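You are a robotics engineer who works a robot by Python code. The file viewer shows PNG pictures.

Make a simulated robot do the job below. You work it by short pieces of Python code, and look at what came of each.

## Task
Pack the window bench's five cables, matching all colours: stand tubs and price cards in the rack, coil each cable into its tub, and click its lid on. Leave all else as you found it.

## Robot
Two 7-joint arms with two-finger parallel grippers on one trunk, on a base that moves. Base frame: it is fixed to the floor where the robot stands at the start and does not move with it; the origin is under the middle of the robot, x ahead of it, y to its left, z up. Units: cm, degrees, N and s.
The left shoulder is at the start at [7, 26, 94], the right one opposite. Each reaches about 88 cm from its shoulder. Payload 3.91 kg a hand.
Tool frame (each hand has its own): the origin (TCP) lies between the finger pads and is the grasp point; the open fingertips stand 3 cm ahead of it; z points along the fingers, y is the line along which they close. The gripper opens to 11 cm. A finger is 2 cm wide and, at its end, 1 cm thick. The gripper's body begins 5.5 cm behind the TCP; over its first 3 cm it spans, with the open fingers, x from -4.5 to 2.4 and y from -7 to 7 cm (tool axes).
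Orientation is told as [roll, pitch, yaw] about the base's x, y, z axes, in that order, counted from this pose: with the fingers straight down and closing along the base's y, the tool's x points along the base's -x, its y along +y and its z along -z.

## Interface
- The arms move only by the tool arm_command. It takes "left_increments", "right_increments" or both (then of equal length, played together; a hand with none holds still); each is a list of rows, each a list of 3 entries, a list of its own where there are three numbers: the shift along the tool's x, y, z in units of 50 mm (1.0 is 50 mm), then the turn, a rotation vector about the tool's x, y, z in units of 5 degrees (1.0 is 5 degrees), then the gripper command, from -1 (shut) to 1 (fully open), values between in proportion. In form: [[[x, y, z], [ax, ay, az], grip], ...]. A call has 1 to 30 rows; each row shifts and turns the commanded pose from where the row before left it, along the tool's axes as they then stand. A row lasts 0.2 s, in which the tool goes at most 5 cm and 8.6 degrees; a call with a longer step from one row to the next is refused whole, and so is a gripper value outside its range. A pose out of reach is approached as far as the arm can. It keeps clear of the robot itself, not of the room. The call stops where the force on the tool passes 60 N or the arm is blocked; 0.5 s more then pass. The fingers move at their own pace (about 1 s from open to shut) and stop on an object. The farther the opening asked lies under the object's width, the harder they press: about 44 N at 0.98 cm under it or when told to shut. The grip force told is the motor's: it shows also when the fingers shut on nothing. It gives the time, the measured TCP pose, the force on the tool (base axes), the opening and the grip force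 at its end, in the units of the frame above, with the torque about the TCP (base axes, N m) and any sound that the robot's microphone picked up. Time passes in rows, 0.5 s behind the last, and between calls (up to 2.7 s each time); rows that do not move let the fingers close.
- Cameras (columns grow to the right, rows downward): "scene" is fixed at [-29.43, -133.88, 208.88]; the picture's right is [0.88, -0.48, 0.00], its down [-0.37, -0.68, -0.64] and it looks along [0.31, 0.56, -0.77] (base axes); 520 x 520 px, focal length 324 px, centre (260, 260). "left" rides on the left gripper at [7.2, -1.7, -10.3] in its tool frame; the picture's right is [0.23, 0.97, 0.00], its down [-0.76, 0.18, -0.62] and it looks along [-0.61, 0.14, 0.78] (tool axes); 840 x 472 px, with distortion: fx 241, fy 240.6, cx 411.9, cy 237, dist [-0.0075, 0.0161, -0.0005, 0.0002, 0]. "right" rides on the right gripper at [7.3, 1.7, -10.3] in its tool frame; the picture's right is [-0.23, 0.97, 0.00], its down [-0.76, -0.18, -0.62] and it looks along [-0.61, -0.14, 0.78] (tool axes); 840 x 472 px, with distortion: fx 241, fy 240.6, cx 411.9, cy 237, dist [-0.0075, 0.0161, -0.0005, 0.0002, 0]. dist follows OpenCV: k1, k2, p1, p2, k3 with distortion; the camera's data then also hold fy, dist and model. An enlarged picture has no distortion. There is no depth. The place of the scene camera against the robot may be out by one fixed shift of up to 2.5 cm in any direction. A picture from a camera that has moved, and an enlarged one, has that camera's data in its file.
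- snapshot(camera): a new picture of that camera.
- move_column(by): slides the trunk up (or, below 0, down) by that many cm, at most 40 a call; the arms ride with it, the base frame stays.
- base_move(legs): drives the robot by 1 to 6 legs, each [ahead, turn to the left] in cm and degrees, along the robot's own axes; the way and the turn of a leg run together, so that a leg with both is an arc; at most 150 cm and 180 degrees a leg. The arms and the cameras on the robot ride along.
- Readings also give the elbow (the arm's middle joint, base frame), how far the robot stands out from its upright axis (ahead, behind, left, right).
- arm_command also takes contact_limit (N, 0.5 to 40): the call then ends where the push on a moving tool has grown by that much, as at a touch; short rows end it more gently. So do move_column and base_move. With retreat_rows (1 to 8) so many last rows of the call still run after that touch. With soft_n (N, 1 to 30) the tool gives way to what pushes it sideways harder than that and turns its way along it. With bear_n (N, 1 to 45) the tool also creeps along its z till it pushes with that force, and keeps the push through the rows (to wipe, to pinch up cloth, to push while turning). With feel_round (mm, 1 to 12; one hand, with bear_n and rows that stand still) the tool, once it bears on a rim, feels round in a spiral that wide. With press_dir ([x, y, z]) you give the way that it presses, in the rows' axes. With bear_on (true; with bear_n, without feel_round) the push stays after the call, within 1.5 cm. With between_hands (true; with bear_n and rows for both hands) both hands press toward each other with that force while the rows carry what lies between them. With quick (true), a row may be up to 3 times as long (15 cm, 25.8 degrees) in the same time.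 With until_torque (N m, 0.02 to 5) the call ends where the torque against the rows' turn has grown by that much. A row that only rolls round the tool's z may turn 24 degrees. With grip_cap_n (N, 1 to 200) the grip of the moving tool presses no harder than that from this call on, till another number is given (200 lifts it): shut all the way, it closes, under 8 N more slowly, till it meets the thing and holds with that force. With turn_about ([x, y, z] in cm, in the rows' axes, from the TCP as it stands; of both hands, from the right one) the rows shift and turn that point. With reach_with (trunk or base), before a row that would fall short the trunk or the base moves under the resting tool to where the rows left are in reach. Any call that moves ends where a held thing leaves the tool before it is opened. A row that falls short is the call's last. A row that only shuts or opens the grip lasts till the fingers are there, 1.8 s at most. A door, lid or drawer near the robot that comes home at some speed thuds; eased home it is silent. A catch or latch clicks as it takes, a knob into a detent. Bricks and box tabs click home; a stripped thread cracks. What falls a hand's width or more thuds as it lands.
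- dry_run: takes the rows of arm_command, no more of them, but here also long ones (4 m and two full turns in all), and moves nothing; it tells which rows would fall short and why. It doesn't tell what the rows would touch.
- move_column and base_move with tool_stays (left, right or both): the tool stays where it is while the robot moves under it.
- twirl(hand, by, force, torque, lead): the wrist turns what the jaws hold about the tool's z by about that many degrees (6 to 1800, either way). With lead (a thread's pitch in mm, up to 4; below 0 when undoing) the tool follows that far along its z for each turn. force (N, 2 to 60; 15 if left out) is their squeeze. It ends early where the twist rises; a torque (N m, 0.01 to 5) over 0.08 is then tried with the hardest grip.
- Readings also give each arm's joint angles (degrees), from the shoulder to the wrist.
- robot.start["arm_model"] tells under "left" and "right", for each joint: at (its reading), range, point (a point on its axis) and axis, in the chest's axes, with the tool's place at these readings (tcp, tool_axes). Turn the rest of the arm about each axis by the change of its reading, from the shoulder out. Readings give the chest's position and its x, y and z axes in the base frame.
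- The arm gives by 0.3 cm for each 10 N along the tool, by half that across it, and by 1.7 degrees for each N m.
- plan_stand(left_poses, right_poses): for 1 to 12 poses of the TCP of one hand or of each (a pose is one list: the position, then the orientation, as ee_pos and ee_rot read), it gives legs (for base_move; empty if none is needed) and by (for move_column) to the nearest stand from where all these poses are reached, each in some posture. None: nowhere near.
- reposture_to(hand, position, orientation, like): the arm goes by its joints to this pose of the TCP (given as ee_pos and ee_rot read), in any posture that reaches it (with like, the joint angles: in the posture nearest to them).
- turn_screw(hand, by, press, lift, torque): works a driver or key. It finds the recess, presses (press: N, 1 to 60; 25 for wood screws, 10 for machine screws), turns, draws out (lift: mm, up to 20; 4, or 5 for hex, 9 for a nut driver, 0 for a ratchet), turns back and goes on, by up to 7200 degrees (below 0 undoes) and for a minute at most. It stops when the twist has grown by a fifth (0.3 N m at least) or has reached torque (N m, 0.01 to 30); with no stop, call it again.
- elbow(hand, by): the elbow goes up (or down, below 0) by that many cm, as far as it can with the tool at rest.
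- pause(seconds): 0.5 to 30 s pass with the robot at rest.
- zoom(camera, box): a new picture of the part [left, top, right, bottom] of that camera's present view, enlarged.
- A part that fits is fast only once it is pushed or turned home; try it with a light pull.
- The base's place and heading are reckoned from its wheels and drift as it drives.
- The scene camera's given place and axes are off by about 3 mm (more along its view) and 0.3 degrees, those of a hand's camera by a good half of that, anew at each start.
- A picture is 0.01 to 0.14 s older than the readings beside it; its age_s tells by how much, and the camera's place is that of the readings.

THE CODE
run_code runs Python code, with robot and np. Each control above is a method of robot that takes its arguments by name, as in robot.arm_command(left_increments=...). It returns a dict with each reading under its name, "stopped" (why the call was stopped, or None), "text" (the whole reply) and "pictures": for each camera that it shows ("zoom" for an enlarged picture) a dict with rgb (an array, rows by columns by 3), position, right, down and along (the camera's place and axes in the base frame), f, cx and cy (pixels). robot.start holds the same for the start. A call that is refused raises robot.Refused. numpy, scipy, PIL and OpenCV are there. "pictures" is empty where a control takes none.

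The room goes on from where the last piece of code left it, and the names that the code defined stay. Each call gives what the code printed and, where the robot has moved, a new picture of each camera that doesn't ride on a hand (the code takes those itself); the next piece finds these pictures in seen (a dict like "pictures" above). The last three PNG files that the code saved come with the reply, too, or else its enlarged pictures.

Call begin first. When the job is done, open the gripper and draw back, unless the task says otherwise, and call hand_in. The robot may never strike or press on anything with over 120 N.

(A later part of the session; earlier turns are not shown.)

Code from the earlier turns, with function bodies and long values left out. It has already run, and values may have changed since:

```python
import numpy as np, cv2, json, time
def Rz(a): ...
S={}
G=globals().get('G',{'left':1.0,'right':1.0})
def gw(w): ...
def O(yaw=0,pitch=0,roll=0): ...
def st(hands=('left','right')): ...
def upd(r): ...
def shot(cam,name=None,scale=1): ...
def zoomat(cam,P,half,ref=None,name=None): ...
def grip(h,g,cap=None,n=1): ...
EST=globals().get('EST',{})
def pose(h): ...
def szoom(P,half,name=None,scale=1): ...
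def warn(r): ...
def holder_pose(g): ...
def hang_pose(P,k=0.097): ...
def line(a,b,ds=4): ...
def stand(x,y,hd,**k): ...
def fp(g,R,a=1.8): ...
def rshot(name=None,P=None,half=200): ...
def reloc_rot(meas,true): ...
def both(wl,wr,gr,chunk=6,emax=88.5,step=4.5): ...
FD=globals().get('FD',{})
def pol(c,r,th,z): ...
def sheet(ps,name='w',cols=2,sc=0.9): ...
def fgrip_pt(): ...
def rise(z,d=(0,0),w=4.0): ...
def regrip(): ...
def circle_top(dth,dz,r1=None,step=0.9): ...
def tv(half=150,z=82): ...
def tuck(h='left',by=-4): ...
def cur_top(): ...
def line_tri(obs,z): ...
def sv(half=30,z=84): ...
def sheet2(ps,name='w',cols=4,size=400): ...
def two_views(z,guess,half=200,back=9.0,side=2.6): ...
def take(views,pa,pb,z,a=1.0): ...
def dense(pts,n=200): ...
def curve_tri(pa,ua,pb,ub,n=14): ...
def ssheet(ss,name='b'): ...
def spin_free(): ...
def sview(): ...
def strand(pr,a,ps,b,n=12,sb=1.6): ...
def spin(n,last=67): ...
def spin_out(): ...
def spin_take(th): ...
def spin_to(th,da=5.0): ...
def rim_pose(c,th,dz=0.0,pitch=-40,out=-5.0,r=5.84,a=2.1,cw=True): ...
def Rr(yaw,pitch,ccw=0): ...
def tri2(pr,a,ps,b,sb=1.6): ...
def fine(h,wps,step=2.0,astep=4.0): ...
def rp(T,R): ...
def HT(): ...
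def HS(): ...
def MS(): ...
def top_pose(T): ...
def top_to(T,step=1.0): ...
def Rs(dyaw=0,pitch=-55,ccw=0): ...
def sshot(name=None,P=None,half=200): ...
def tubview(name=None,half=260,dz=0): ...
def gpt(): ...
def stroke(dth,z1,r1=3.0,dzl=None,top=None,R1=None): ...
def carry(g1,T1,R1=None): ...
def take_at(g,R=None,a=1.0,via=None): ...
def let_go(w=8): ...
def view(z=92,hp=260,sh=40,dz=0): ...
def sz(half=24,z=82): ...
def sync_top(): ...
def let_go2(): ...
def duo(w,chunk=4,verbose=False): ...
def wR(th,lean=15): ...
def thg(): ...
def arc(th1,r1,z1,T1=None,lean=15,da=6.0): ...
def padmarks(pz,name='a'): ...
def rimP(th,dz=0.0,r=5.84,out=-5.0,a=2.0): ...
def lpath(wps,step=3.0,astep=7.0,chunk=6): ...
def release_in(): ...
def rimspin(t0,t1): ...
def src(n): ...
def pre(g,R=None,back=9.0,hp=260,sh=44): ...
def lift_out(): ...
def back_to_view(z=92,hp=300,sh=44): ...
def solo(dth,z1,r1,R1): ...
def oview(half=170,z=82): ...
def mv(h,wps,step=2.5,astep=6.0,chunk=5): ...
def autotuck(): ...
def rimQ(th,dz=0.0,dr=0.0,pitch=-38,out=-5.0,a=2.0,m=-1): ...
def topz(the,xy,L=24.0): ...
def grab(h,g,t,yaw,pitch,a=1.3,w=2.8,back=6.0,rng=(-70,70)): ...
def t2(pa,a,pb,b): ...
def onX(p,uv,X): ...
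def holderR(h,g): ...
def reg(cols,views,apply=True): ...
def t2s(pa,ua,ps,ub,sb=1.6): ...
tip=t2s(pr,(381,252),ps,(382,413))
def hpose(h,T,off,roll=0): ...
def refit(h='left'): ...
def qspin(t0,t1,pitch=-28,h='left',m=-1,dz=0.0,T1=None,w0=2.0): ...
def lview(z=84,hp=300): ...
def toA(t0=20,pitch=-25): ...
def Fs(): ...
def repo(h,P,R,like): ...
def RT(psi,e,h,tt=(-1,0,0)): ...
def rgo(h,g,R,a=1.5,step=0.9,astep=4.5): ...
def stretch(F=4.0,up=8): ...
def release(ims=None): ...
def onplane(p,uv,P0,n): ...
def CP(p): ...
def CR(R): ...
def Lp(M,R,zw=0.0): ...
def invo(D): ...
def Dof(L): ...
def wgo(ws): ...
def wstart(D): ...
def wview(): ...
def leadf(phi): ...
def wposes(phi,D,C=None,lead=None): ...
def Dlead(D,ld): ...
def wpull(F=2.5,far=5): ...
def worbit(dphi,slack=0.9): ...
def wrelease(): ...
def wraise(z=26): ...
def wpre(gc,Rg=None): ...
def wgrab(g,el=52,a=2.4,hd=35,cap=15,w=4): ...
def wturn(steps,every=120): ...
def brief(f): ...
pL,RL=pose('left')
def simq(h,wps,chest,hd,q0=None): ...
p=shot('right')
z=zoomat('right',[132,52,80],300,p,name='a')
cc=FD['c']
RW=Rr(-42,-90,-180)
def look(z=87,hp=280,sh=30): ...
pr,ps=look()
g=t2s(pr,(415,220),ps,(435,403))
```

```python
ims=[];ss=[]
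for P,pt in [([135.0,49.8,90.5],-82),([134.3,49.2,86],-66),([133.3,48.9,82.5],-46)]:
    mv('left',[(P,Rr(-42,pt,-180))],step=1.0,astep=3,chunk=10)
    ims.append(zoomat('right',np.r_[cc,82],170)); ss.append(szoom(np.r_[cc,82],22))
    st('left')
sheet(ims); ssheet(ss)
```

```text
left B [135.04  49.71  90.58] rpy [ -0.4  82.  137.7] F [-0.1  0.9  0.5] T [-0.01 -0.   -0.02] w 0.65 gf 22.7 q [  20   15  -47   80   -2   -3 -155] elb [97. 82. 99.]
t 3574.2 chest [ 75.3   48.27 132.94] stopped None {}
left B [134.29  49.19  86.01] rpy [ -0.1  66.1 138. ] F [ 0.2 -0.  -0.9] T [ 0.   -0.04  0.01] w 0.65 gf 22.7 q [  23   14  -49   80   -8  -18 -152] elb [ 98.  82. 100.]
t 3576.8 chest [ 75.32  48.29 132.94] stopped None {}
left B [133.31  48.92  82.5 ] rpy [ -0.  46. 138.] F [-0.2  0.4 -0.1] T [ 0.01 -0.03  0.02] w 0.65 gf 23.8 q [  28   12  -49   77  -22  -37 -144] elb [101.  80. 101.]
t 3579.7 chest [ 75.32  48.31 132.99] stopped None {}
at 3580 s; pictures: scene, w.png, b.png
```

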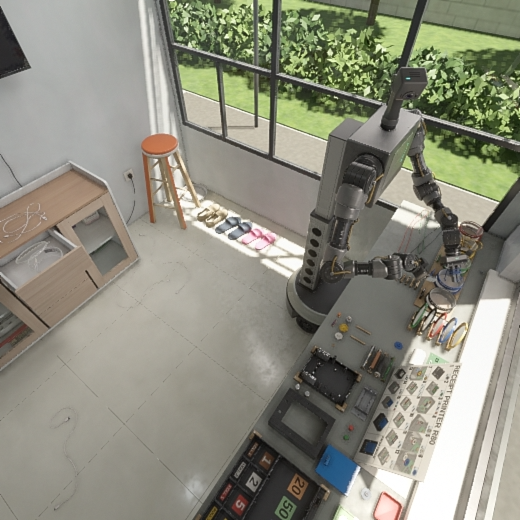

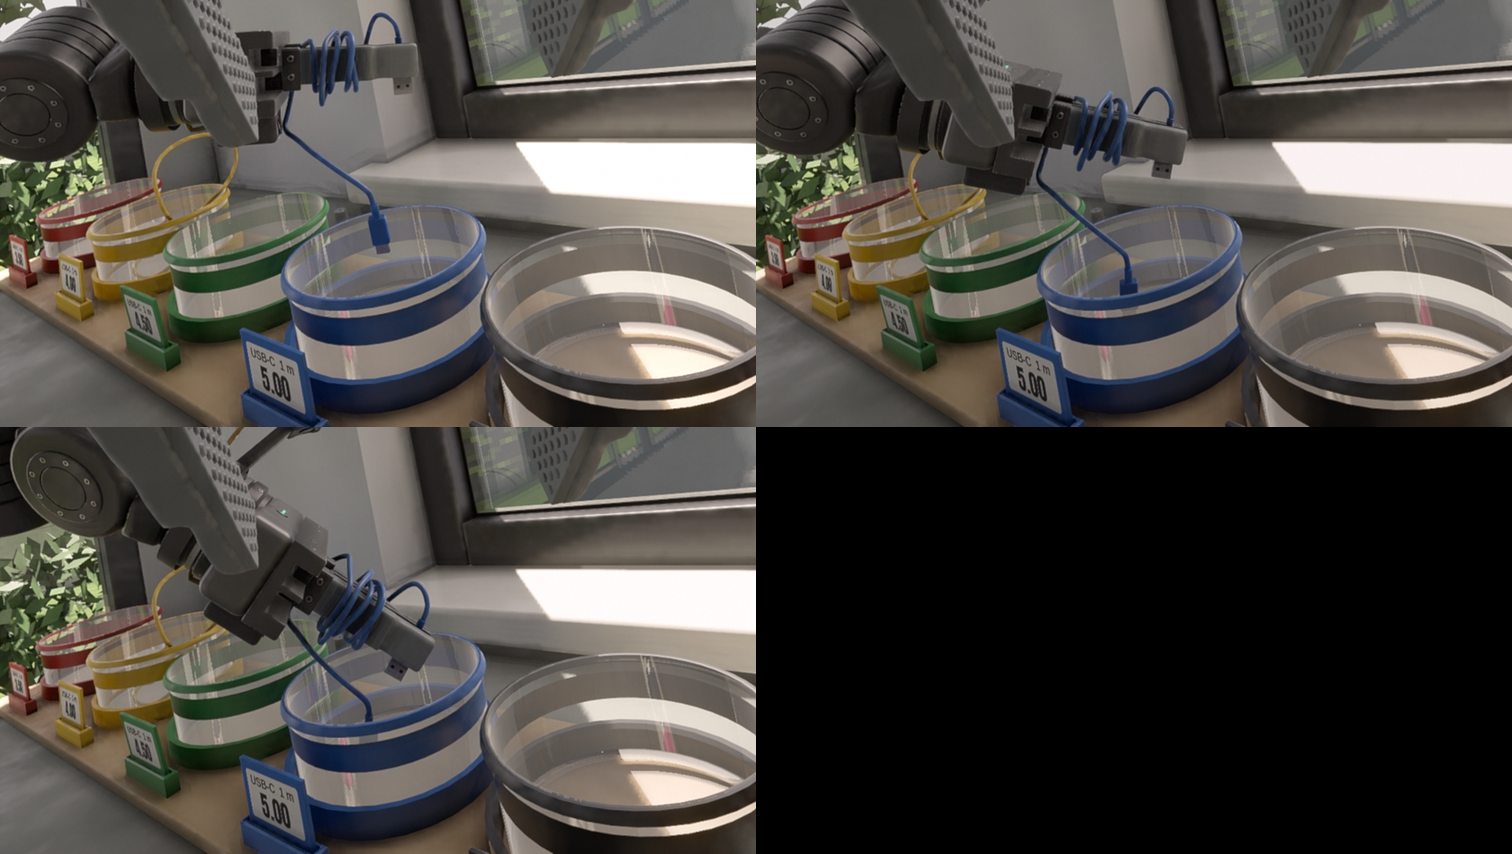

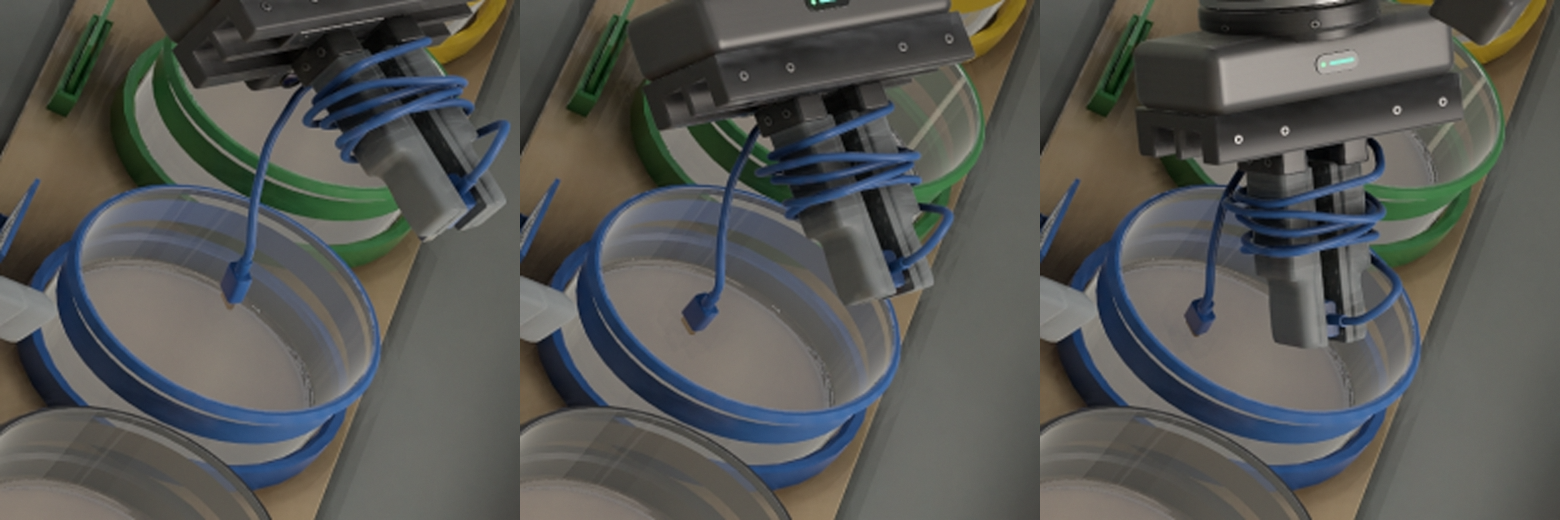

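```python
ims=[];ss=[]
for P,pt in [([132.6,49.0,81],-30),([132.3,49.0,79.5],-15)]:
    mv('left',[(P,Rr(-42,pt,-180))],step=1.0,astep=3,chunk=10)
    ims.append(zoomat('right',np.r_[cc,82],170)); ss.append(szoom(np.r_[cc,80],22))
    st('left')
ims.append(zoomat('left',np.r_[cc,78],300))
sheet(ims); ssheet(ss)
```

```text
left B [132.6   48.99  80.99] rpy [  0.1  30.1 138.1] F [0.8 0.  0.5] T [ 0.02 -0.01  0.04] w 0.65 gf 23.1 q [  33    6  -46   70  -40  -49 -136] elb [105.  76. 102.]
t 3585.0 chest [ 75.34  48.26 132.99] stopped None {}
left B [132.27  48.99  79.46] rpy [ -0.  15. 138.] F [-0.4 -0.4 -0.5] T [ 0.02 -0.    0.  ] w 0.65 gf 22.8 q [  40   -1  -42   53  -52  -58 -132] elb [108.  71. 105.]
t 3587.6 chest [ 75.34  48.23 132.99] stopped None {}
at 3589 s; pictures: scene, w.png, b.png
```

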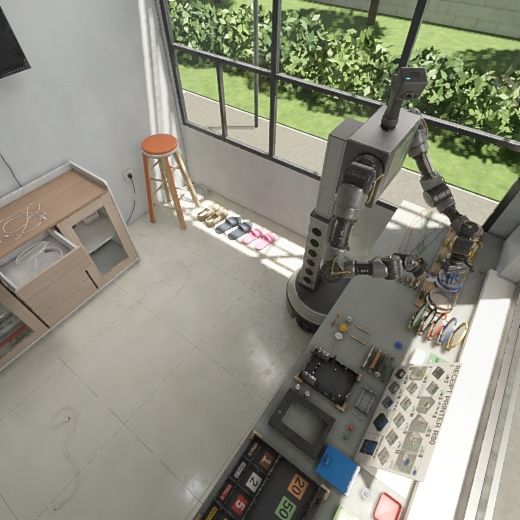

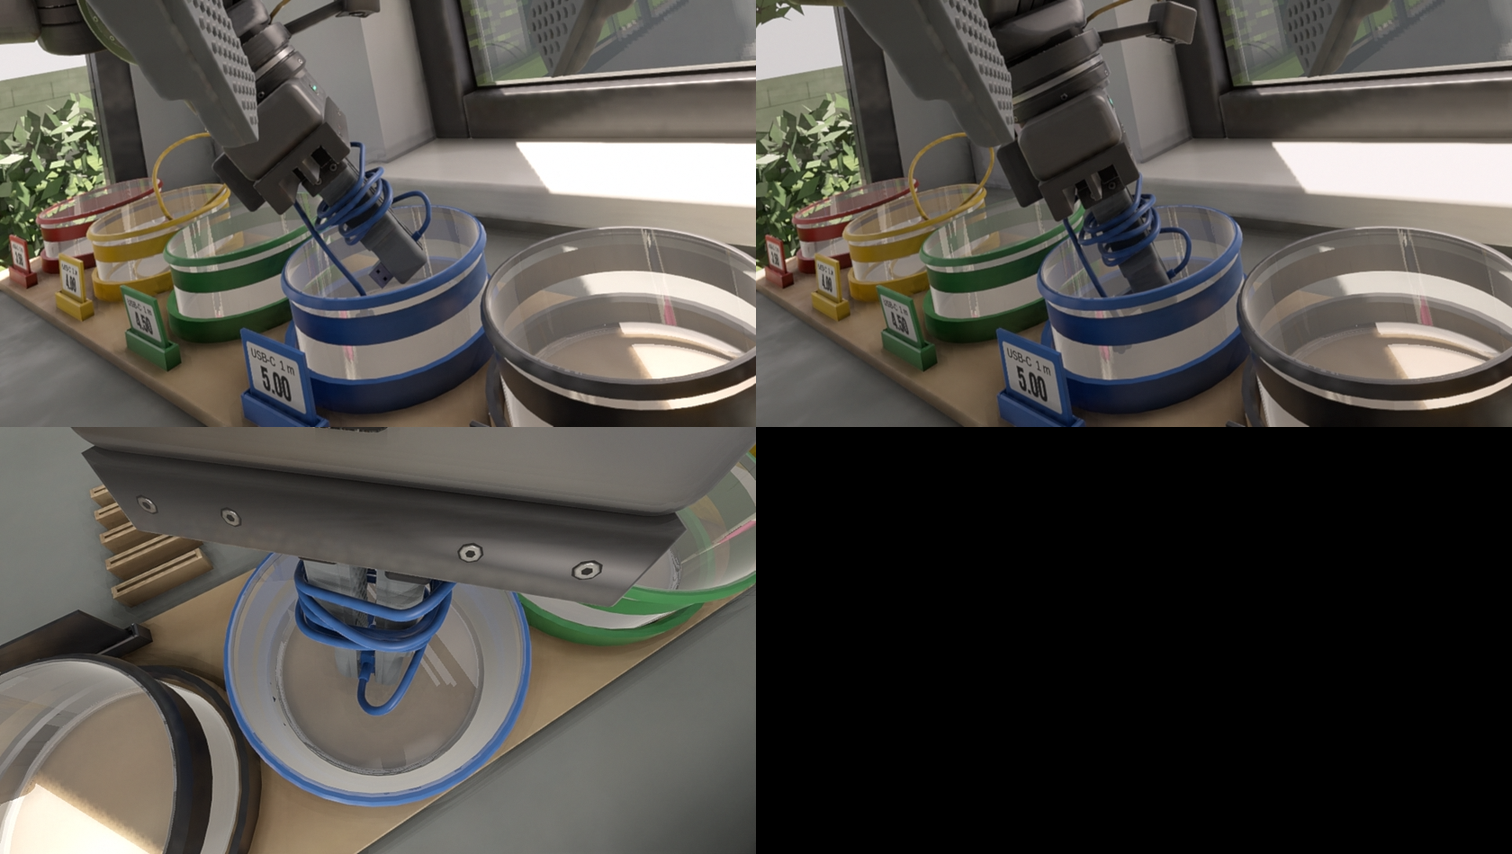

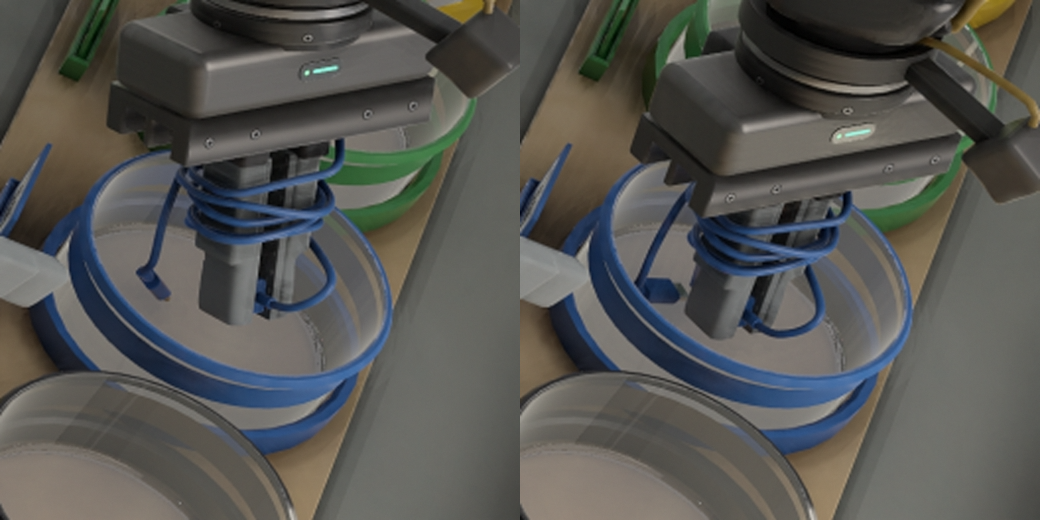

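```python
ims=[];ss=[]
def snapv(z=80):
    ims.append(zoomat('right',np.r_[cc,z+1],150)); ss.append(szoom(np.r_[cc,z],20))
grip('left',gw(1.0),n=3); snapv(); print(S['left_gripper_width'])
mv('left',[([132.2,49.0,81.5],Rr(-42,-10,-180))],step=0.7,astep=3,chunk=10); snapv()
ims.append(zoomat('left',np.r_[cc,78],200))
sheet(ims); ssheet(ss); st('left')
```

```text
0.76
left B [132.23  49.02  81.49] rpy [  0.  10. 138.] F [-0.1  0.4 -0.2] T [-0.   -0.02 -0.03] w 0.76 gf 0.1 q [  42   -4  -38   49  -61  -63 -128] elb [109.  70. 107.]
t 3594.7 chest [ 75.32  48.29 132.99] stopped None {}
at 3595 s; pictures: scene, w.png, b.png
```

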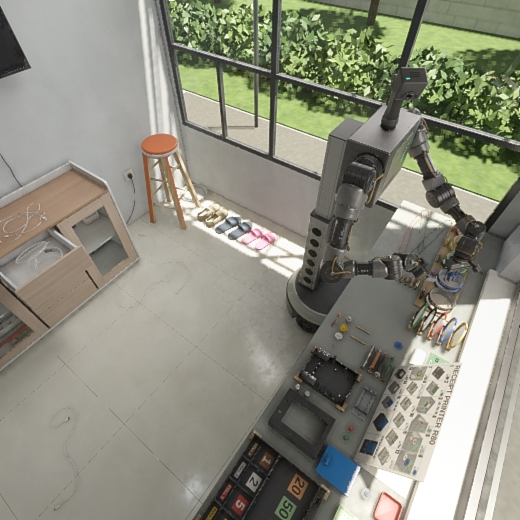

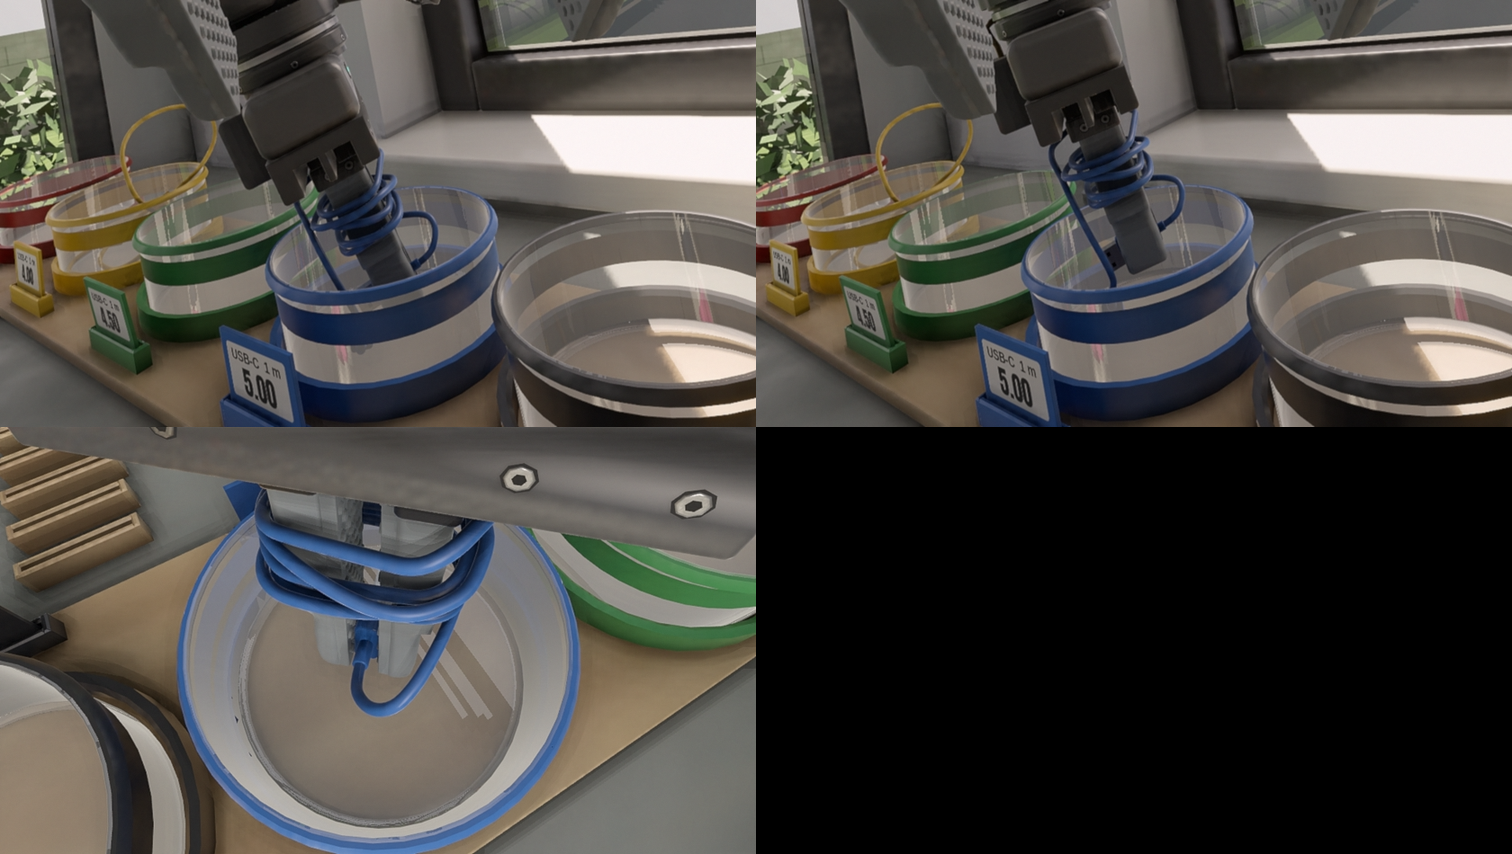

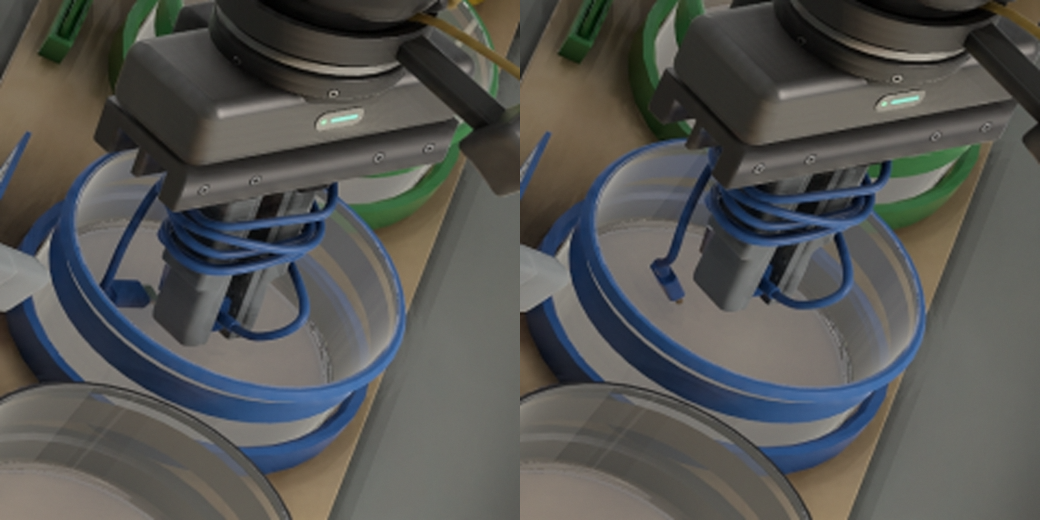

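```python
ims=[];ss=[]
mv('left',[([132.2,49.0,80.3],Rr(-42,-10,-180))],step=0.7,astep=3,chunk=10)
grip('left',gw(1.7),n=3); snapv(); print(S['left_gripper_width'],S.get('left_grip_force'))
grip('left',gw(0.95),n=3); snapv(); print(S['left_gripper_width'])
ims.append(zoomat('left',np.r_[cc,78],200))
sheet(ims); ssheet(ss); st('left')
```

```text
0.98 None
0.85
left B [132.16  49.04  80.26] rpy [  0.    9.9 138. ] F [-0.1  0.4  0.5] T [-0.    0.01 -0.01] w 0.85 gf 0.0 q [  42   -4  -40   47  -57  -61 -130] elb [109.  69. 107.]
t 3602.7 chest [ 75.32  48.28 132.99] stopped None {}
at 3603 s; pictures: scene, w.png, b.png
```

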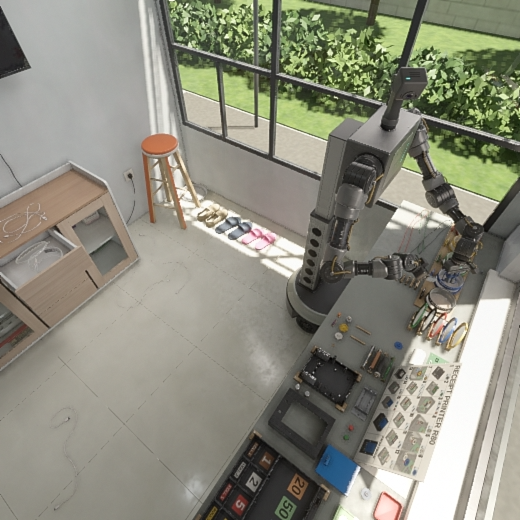

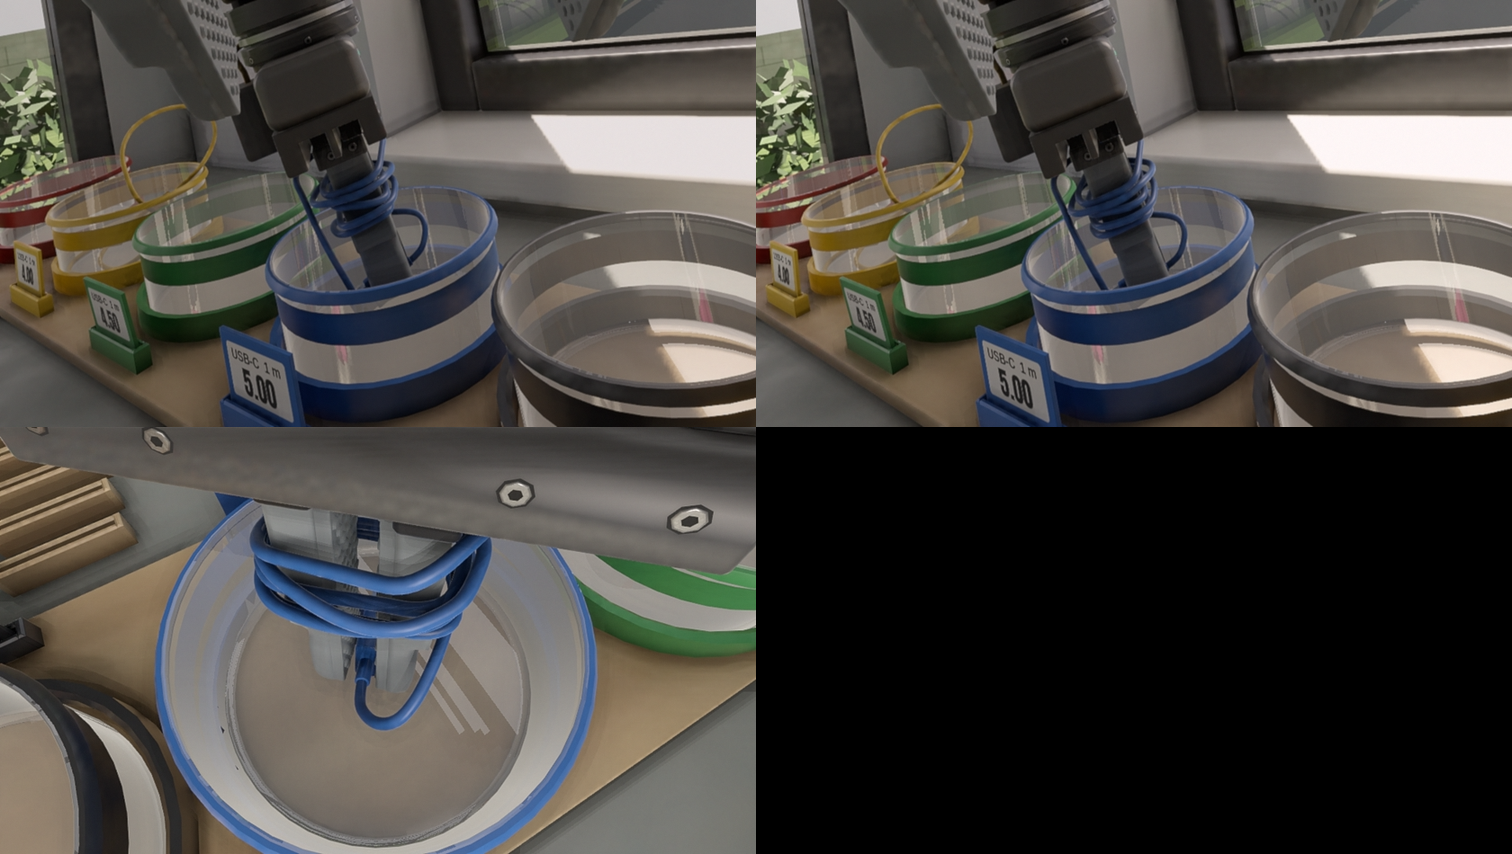

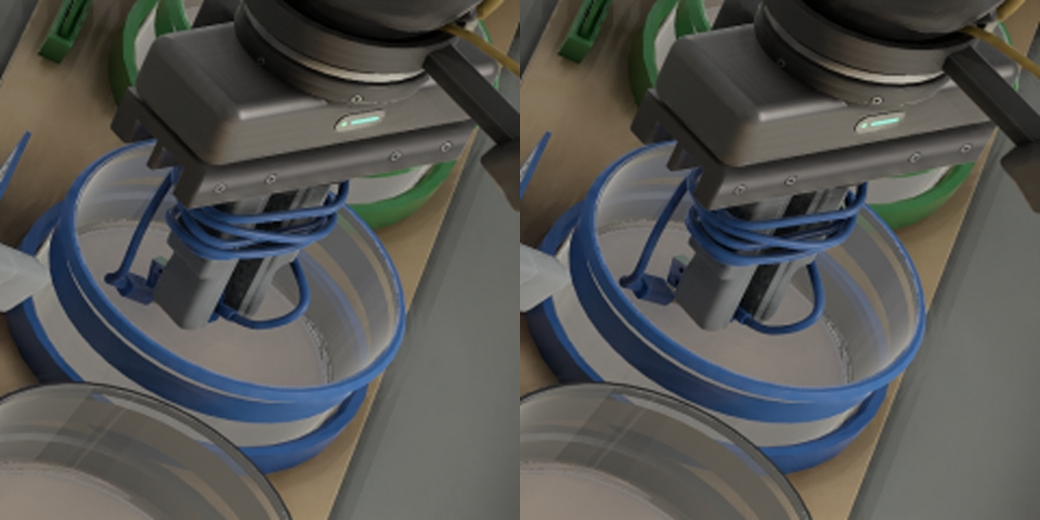

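```python
def shake(h,amp=1.2,n=3,g=None):
    g=G[h] if g is None else g
    rows=[]
    for i in range(n): rows+=[[[0,0,-amp/5],[0,0,0],g],[[0,0,amp/5],[0,0,0],g]]
    rows+=[[[0,0,0],[0,0,0],g]]
    r=upd(robot.arm_command(**{h+'_increments':rows})); G[h]=g; EST.pop(h,None); warn(r); return r
ims=[];ss=[]
for i in range(3):
    grip('left',gw(2.2),n=3); w1=S['left_gripper_width']
    grip('left',gw(0.8),n=2); shake('left',1.5,2); print(w1,S['left_gripper_width'])
    snapv()
ims.append(zoomat('left',np.r_[cc,78],200))
sheet(ims); ssheet(ss); st('left')
```

```text
1.11 0.75
1.12 0.72
1.16 0.73
left B [132.12  48.99  80.43] rpy [  0.   10.  137.8] F [ 0.5 -0.4  0. ] T [-0.03  0.01  0.01] w 0.73 gf 1.0 q [  42   -4  -38   48  -57  -62 -131] elb [109.  70. 106.]
t 3626.6 chest [ 75.29  48.27 133.  ] stopped None {}
at 3627 s; pictures: scene, w.png, b.png
```

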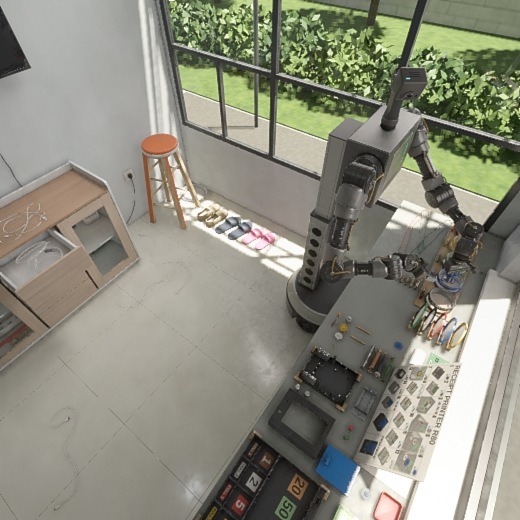

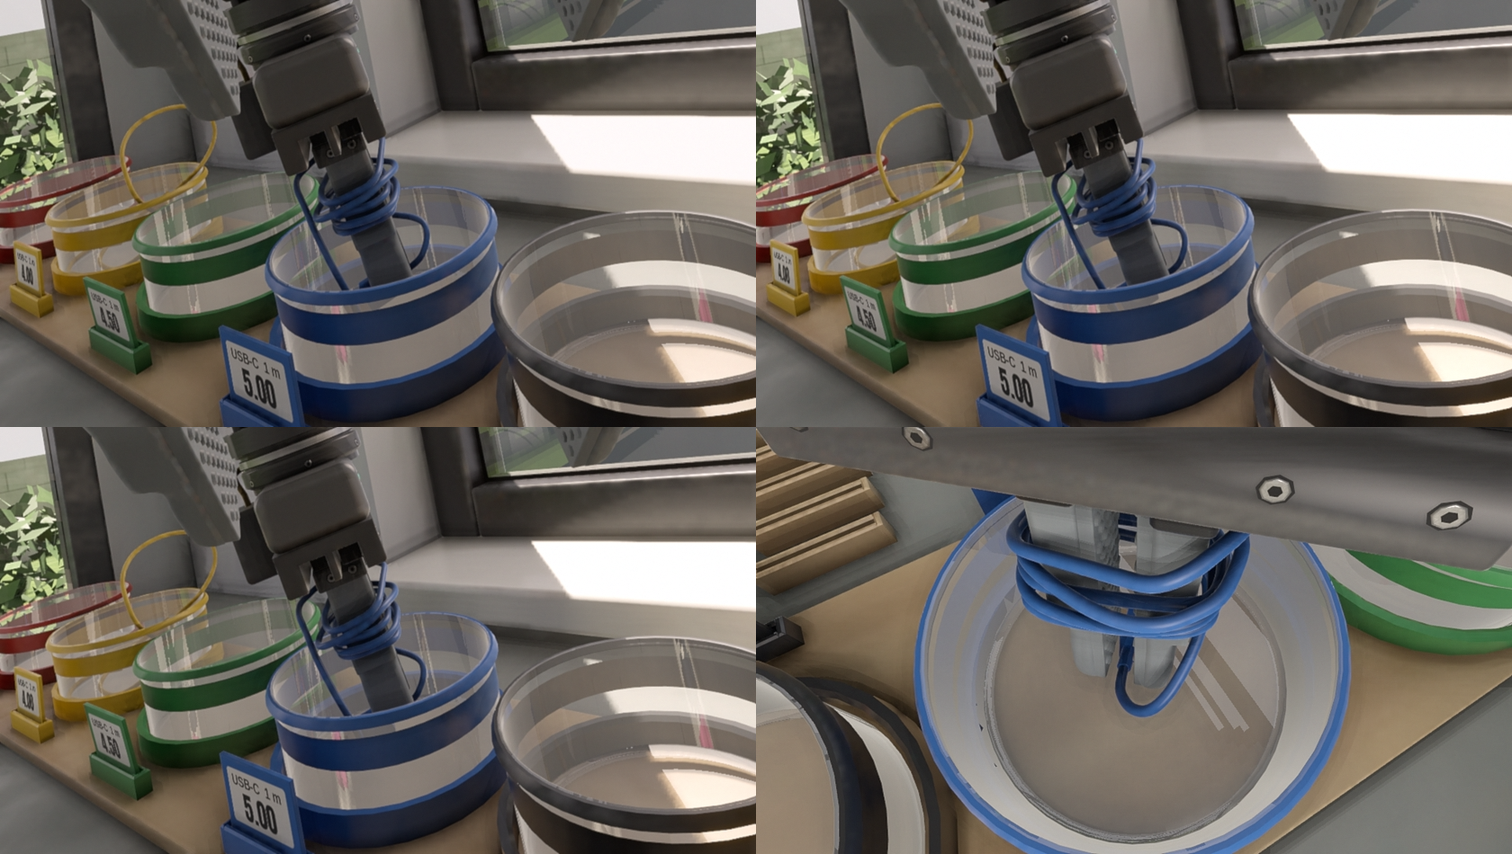

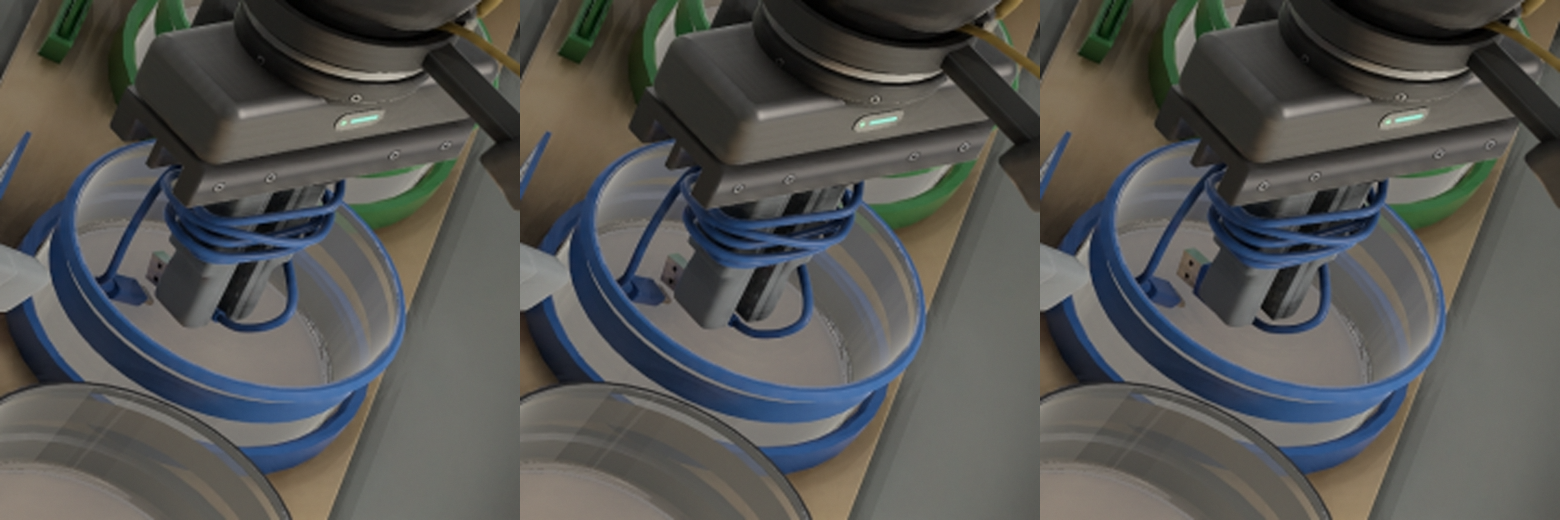

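```python
grip('left',gw(1.6),n=2)
def RV(ccw,pt=-10,yaw=-42): return O(yaw,pt)@Rz(-ccw)
mv('right',[([119,33,93],O(50,-68),gw(3))],step=2.5,astep=6,chunk=8)
mv('left',[([132.2,49.0,86],RV(-180)),([132.2,49.0,92],RV(-180))]+[([132.2,49.0,92],RV(k)) for k in(-150,-120,-88)],step=1.2,astep=5,chunk=8)
pL,RL=pose('left'); tip=pL+3*RL[:,2]
pr=zoomat('right',tip,130,name='a'); ps=szoom(tip,18,'c',1.6); st()
```

```text
Traceback (most recent call last):
  File "code445", line 4, in <module>
    mv('left',[([132.2,49.0,86],RV(-180)),([132.2,49.0,92],RV(-180))]+[([132.2,49.0,92],RV(k)) for k in(-150,-120,-88)],step=1.2,astep=5,chunk=8)
    ~~^^^^^^^^^^^^^^^^^^^^^^^^^^^^^^^^^^^^^^^^^^^^^^^^^^^^^^^^^^^^^^^^^^^^^^^^^^^^^^^^^^^^^^^^^^^^^^^^^^^^^^^^^^^^^^^^^^^^^^^^^^^^^^^^^^^^^^^^^^^
Short: left: left hand would fall short: row 1, 2 (row 1: the arm would meet the robot's body; short by 0.7 cm and 0.0 degrees; another posture of the arm reaches the last pose; with reach_with the robot looks for a place from which the rows are in reach)
at 3637 s; pictures: scene
```

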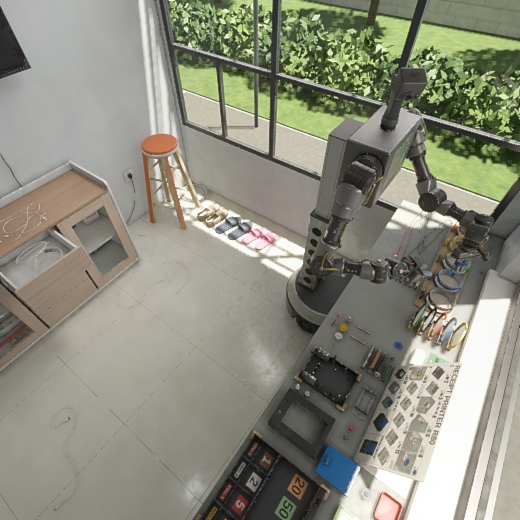

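```python
st(); pL,RL=pose('left'); print(RL.round(2)); tip=pL+3*RL[:,2]
pr=zoomat('right',tip,130,name='a'); ps=szoom(tip,18,'c',1.6)
```

```text
left B [132.23  48.94  89.57] rpy [  0.   10.  137.9] F [0.6 0.1 0.3] T [-0.01  0.   -0.01] w 1.12 gf 0.1 q [  39  -14   -6   59  -81  -92 -128] elb [108.  65. 106.]
right B [118.97  32.97  92.97] rpy [ -0.2 -67.9  50.2] F [-0.6 -0.1 -0.5] T [0.   0.02 0.01] w 3.0 gf 0.1 q [ -5  30 -16 116 -36 -17  30] elb [ 82.   4. 100.]
t 3636.3 chest [ 75.18  48.26 133.02] stopped None {}
[[ 0.73 -0.67  0.13]
 [-0.66 -0.74 -0.12]
 [ 0.17  0.   -0.98]]
at 3637 s; pictures: a.png, c.png
```

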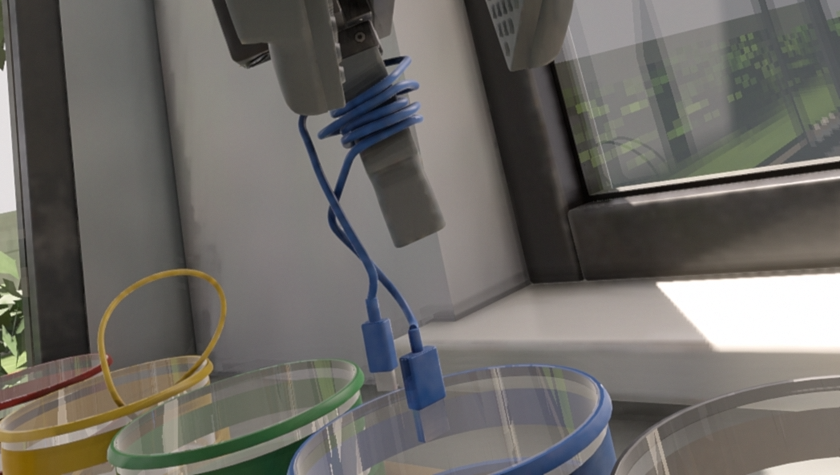

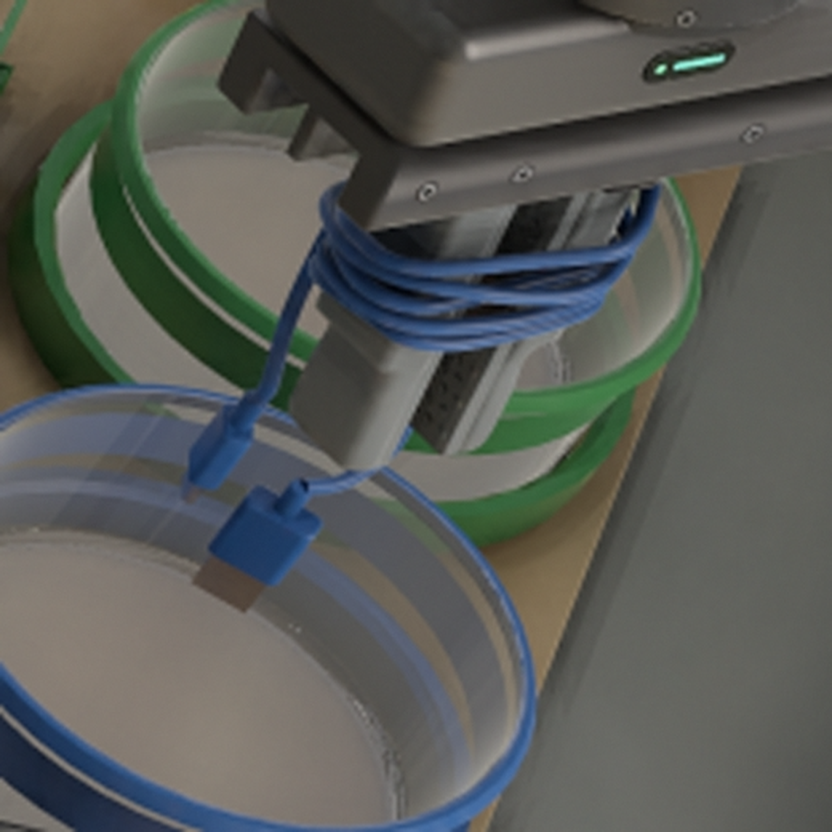

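```python
ims=[];ss=[]
mv('right',[([120,33,94],O(48,-52),gw(8))],step=2.5,astep=6,chunk=8)
mv('left',[([132.9,48.6,85],RV(-180)),([132.5,48.8,81.5],RV(-180))],step=0.6,astep=5,chunk=16); snapv()
grip('left',-1,n=3); snapv()
mv('left',[([132.4,48.8,83.5],RV(-180))],step=0.5,astep=5,chunk=16); snapv()
ims.append(zoomat('left',np.r_[cc,78],200))
sheet(ims); ssheet(ss); st('left')
```

```text
left B [132.39  48.8   83.51] rpy [  0.  10. 138.] F [-0.4 -0.2  0.3] T [ 0.    0.01 -0.03] w 0.01 gf 8.5 q [  39   -7  -26   54  -61  -74 -135] elb [107.  68. 106.]
t 3650.1 chest [ 75.18  48.25 133.03] stopped None {}
at 3650 s; pictures: scene, w.png, b.png
```

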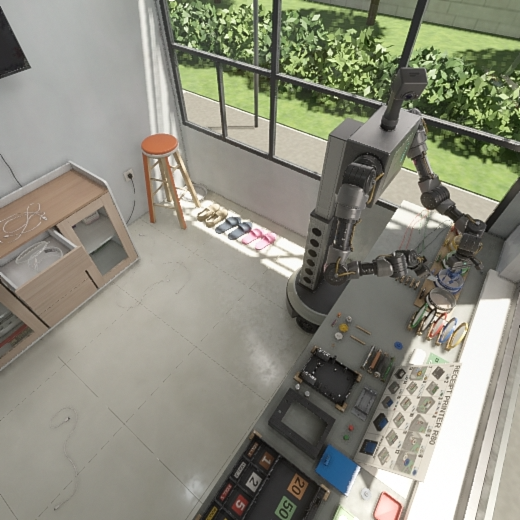

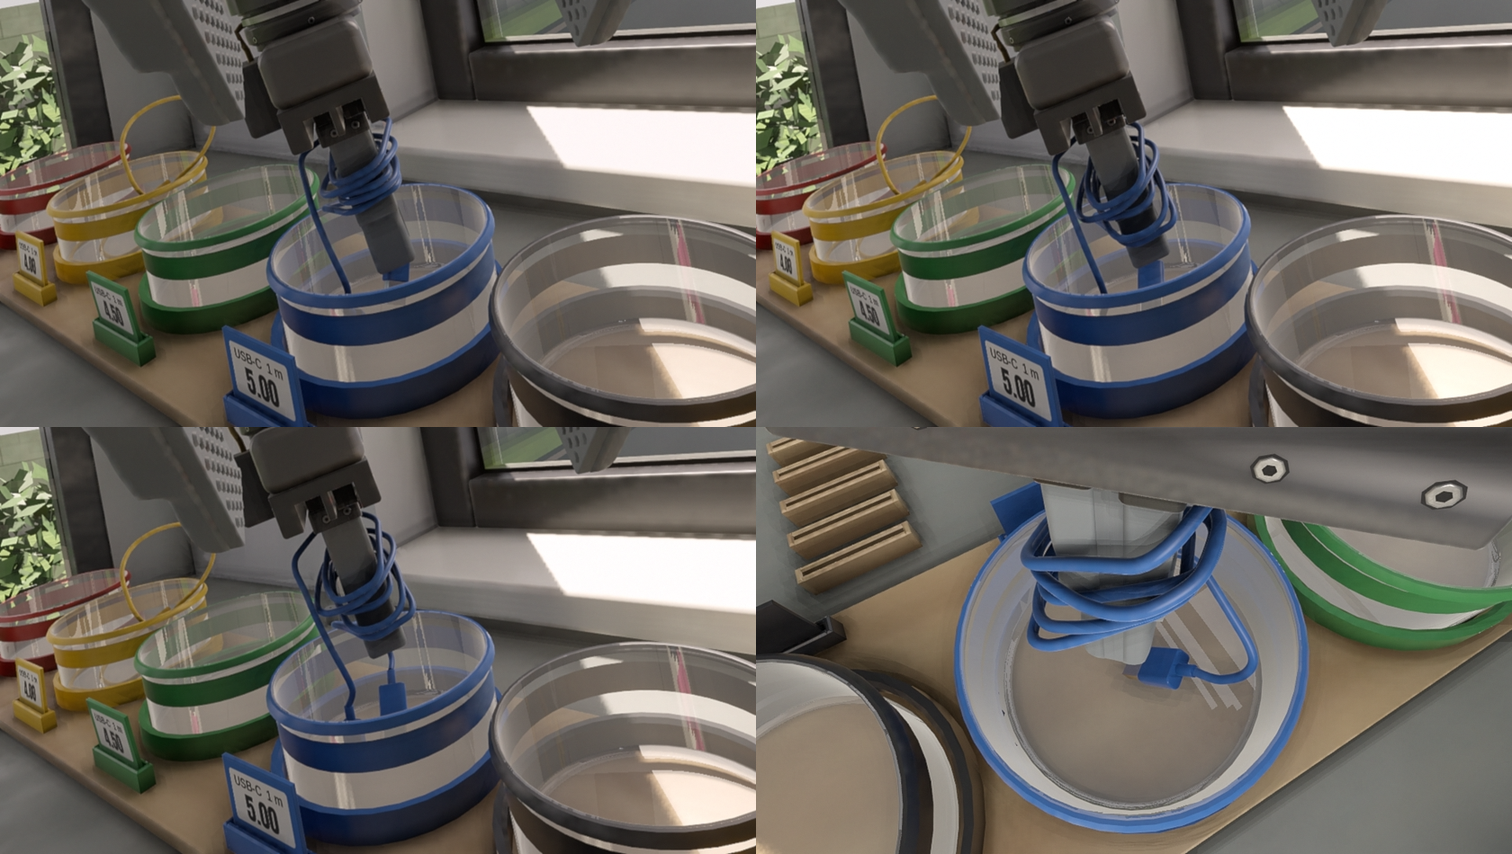

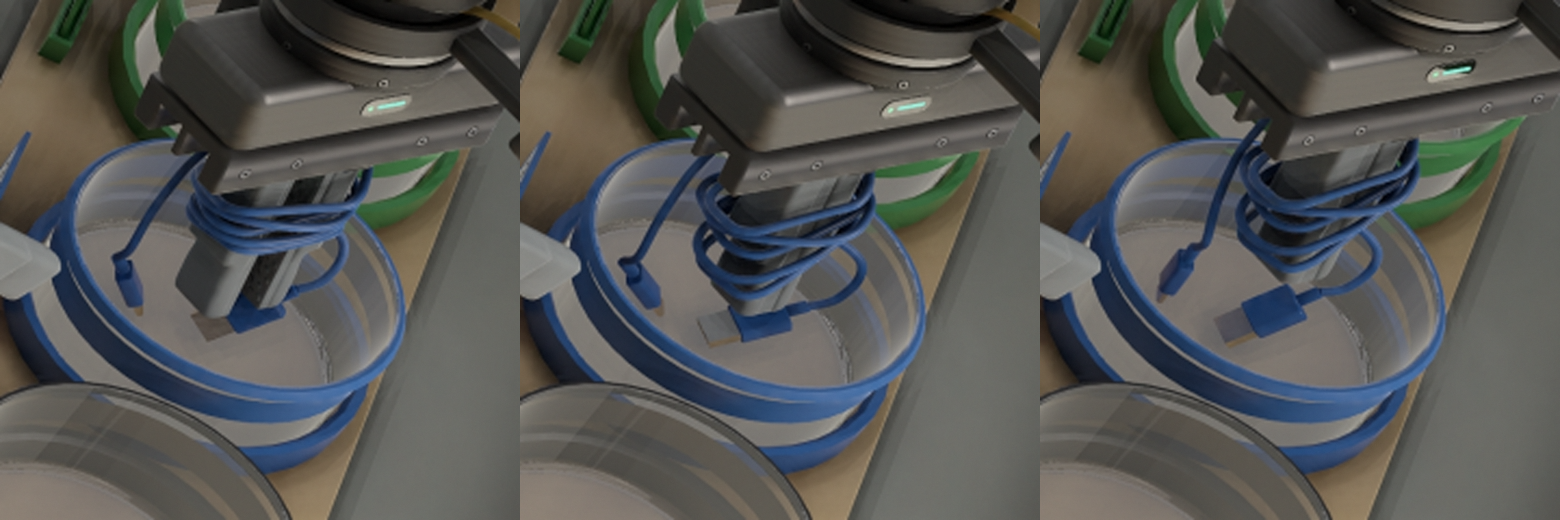

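```python
ims=[];ss=[]
def wiggle(h='left',ax=0,deg=8,n=2):
    g=G[h]; rows=[]
    def row(a):
        v=[0,0,0]; v[ax]=a/5; return [[0,0,0],v,g]
    for i in range(n): rows+=[row(deg),row(-deg),row(-deg),row(deg)]
    rows+=[row(0)]
    r=upd(robot.arm_command(**{h+'_increments':rows})); EST.pop(h,None); warn(r)
wiggle(ax=0,deg=8,n=2); snapv()
wiggle(ax=2,deg=20,n=3); snapv()
ims.append(zoomat('left',np.r_[cc,80],200))
sheet(ims); ssheet(ss); st('left')
```

```text
left B [132.27  48.76  83.45] rpy [ -0.3   9.8 138.2] F [0.1 0.2 0. ] T [ 0.01 -0.02  0.  ] w 0.01 gf 8.5 q [  38   -7  -26   54  -60  -75 -136] elb [108.  68. 105.]
t 3656.1 chest [ 75.2   48.25 132.97] stopped None {}
at 3656 s; pictures: scene, w.png, b.png
```

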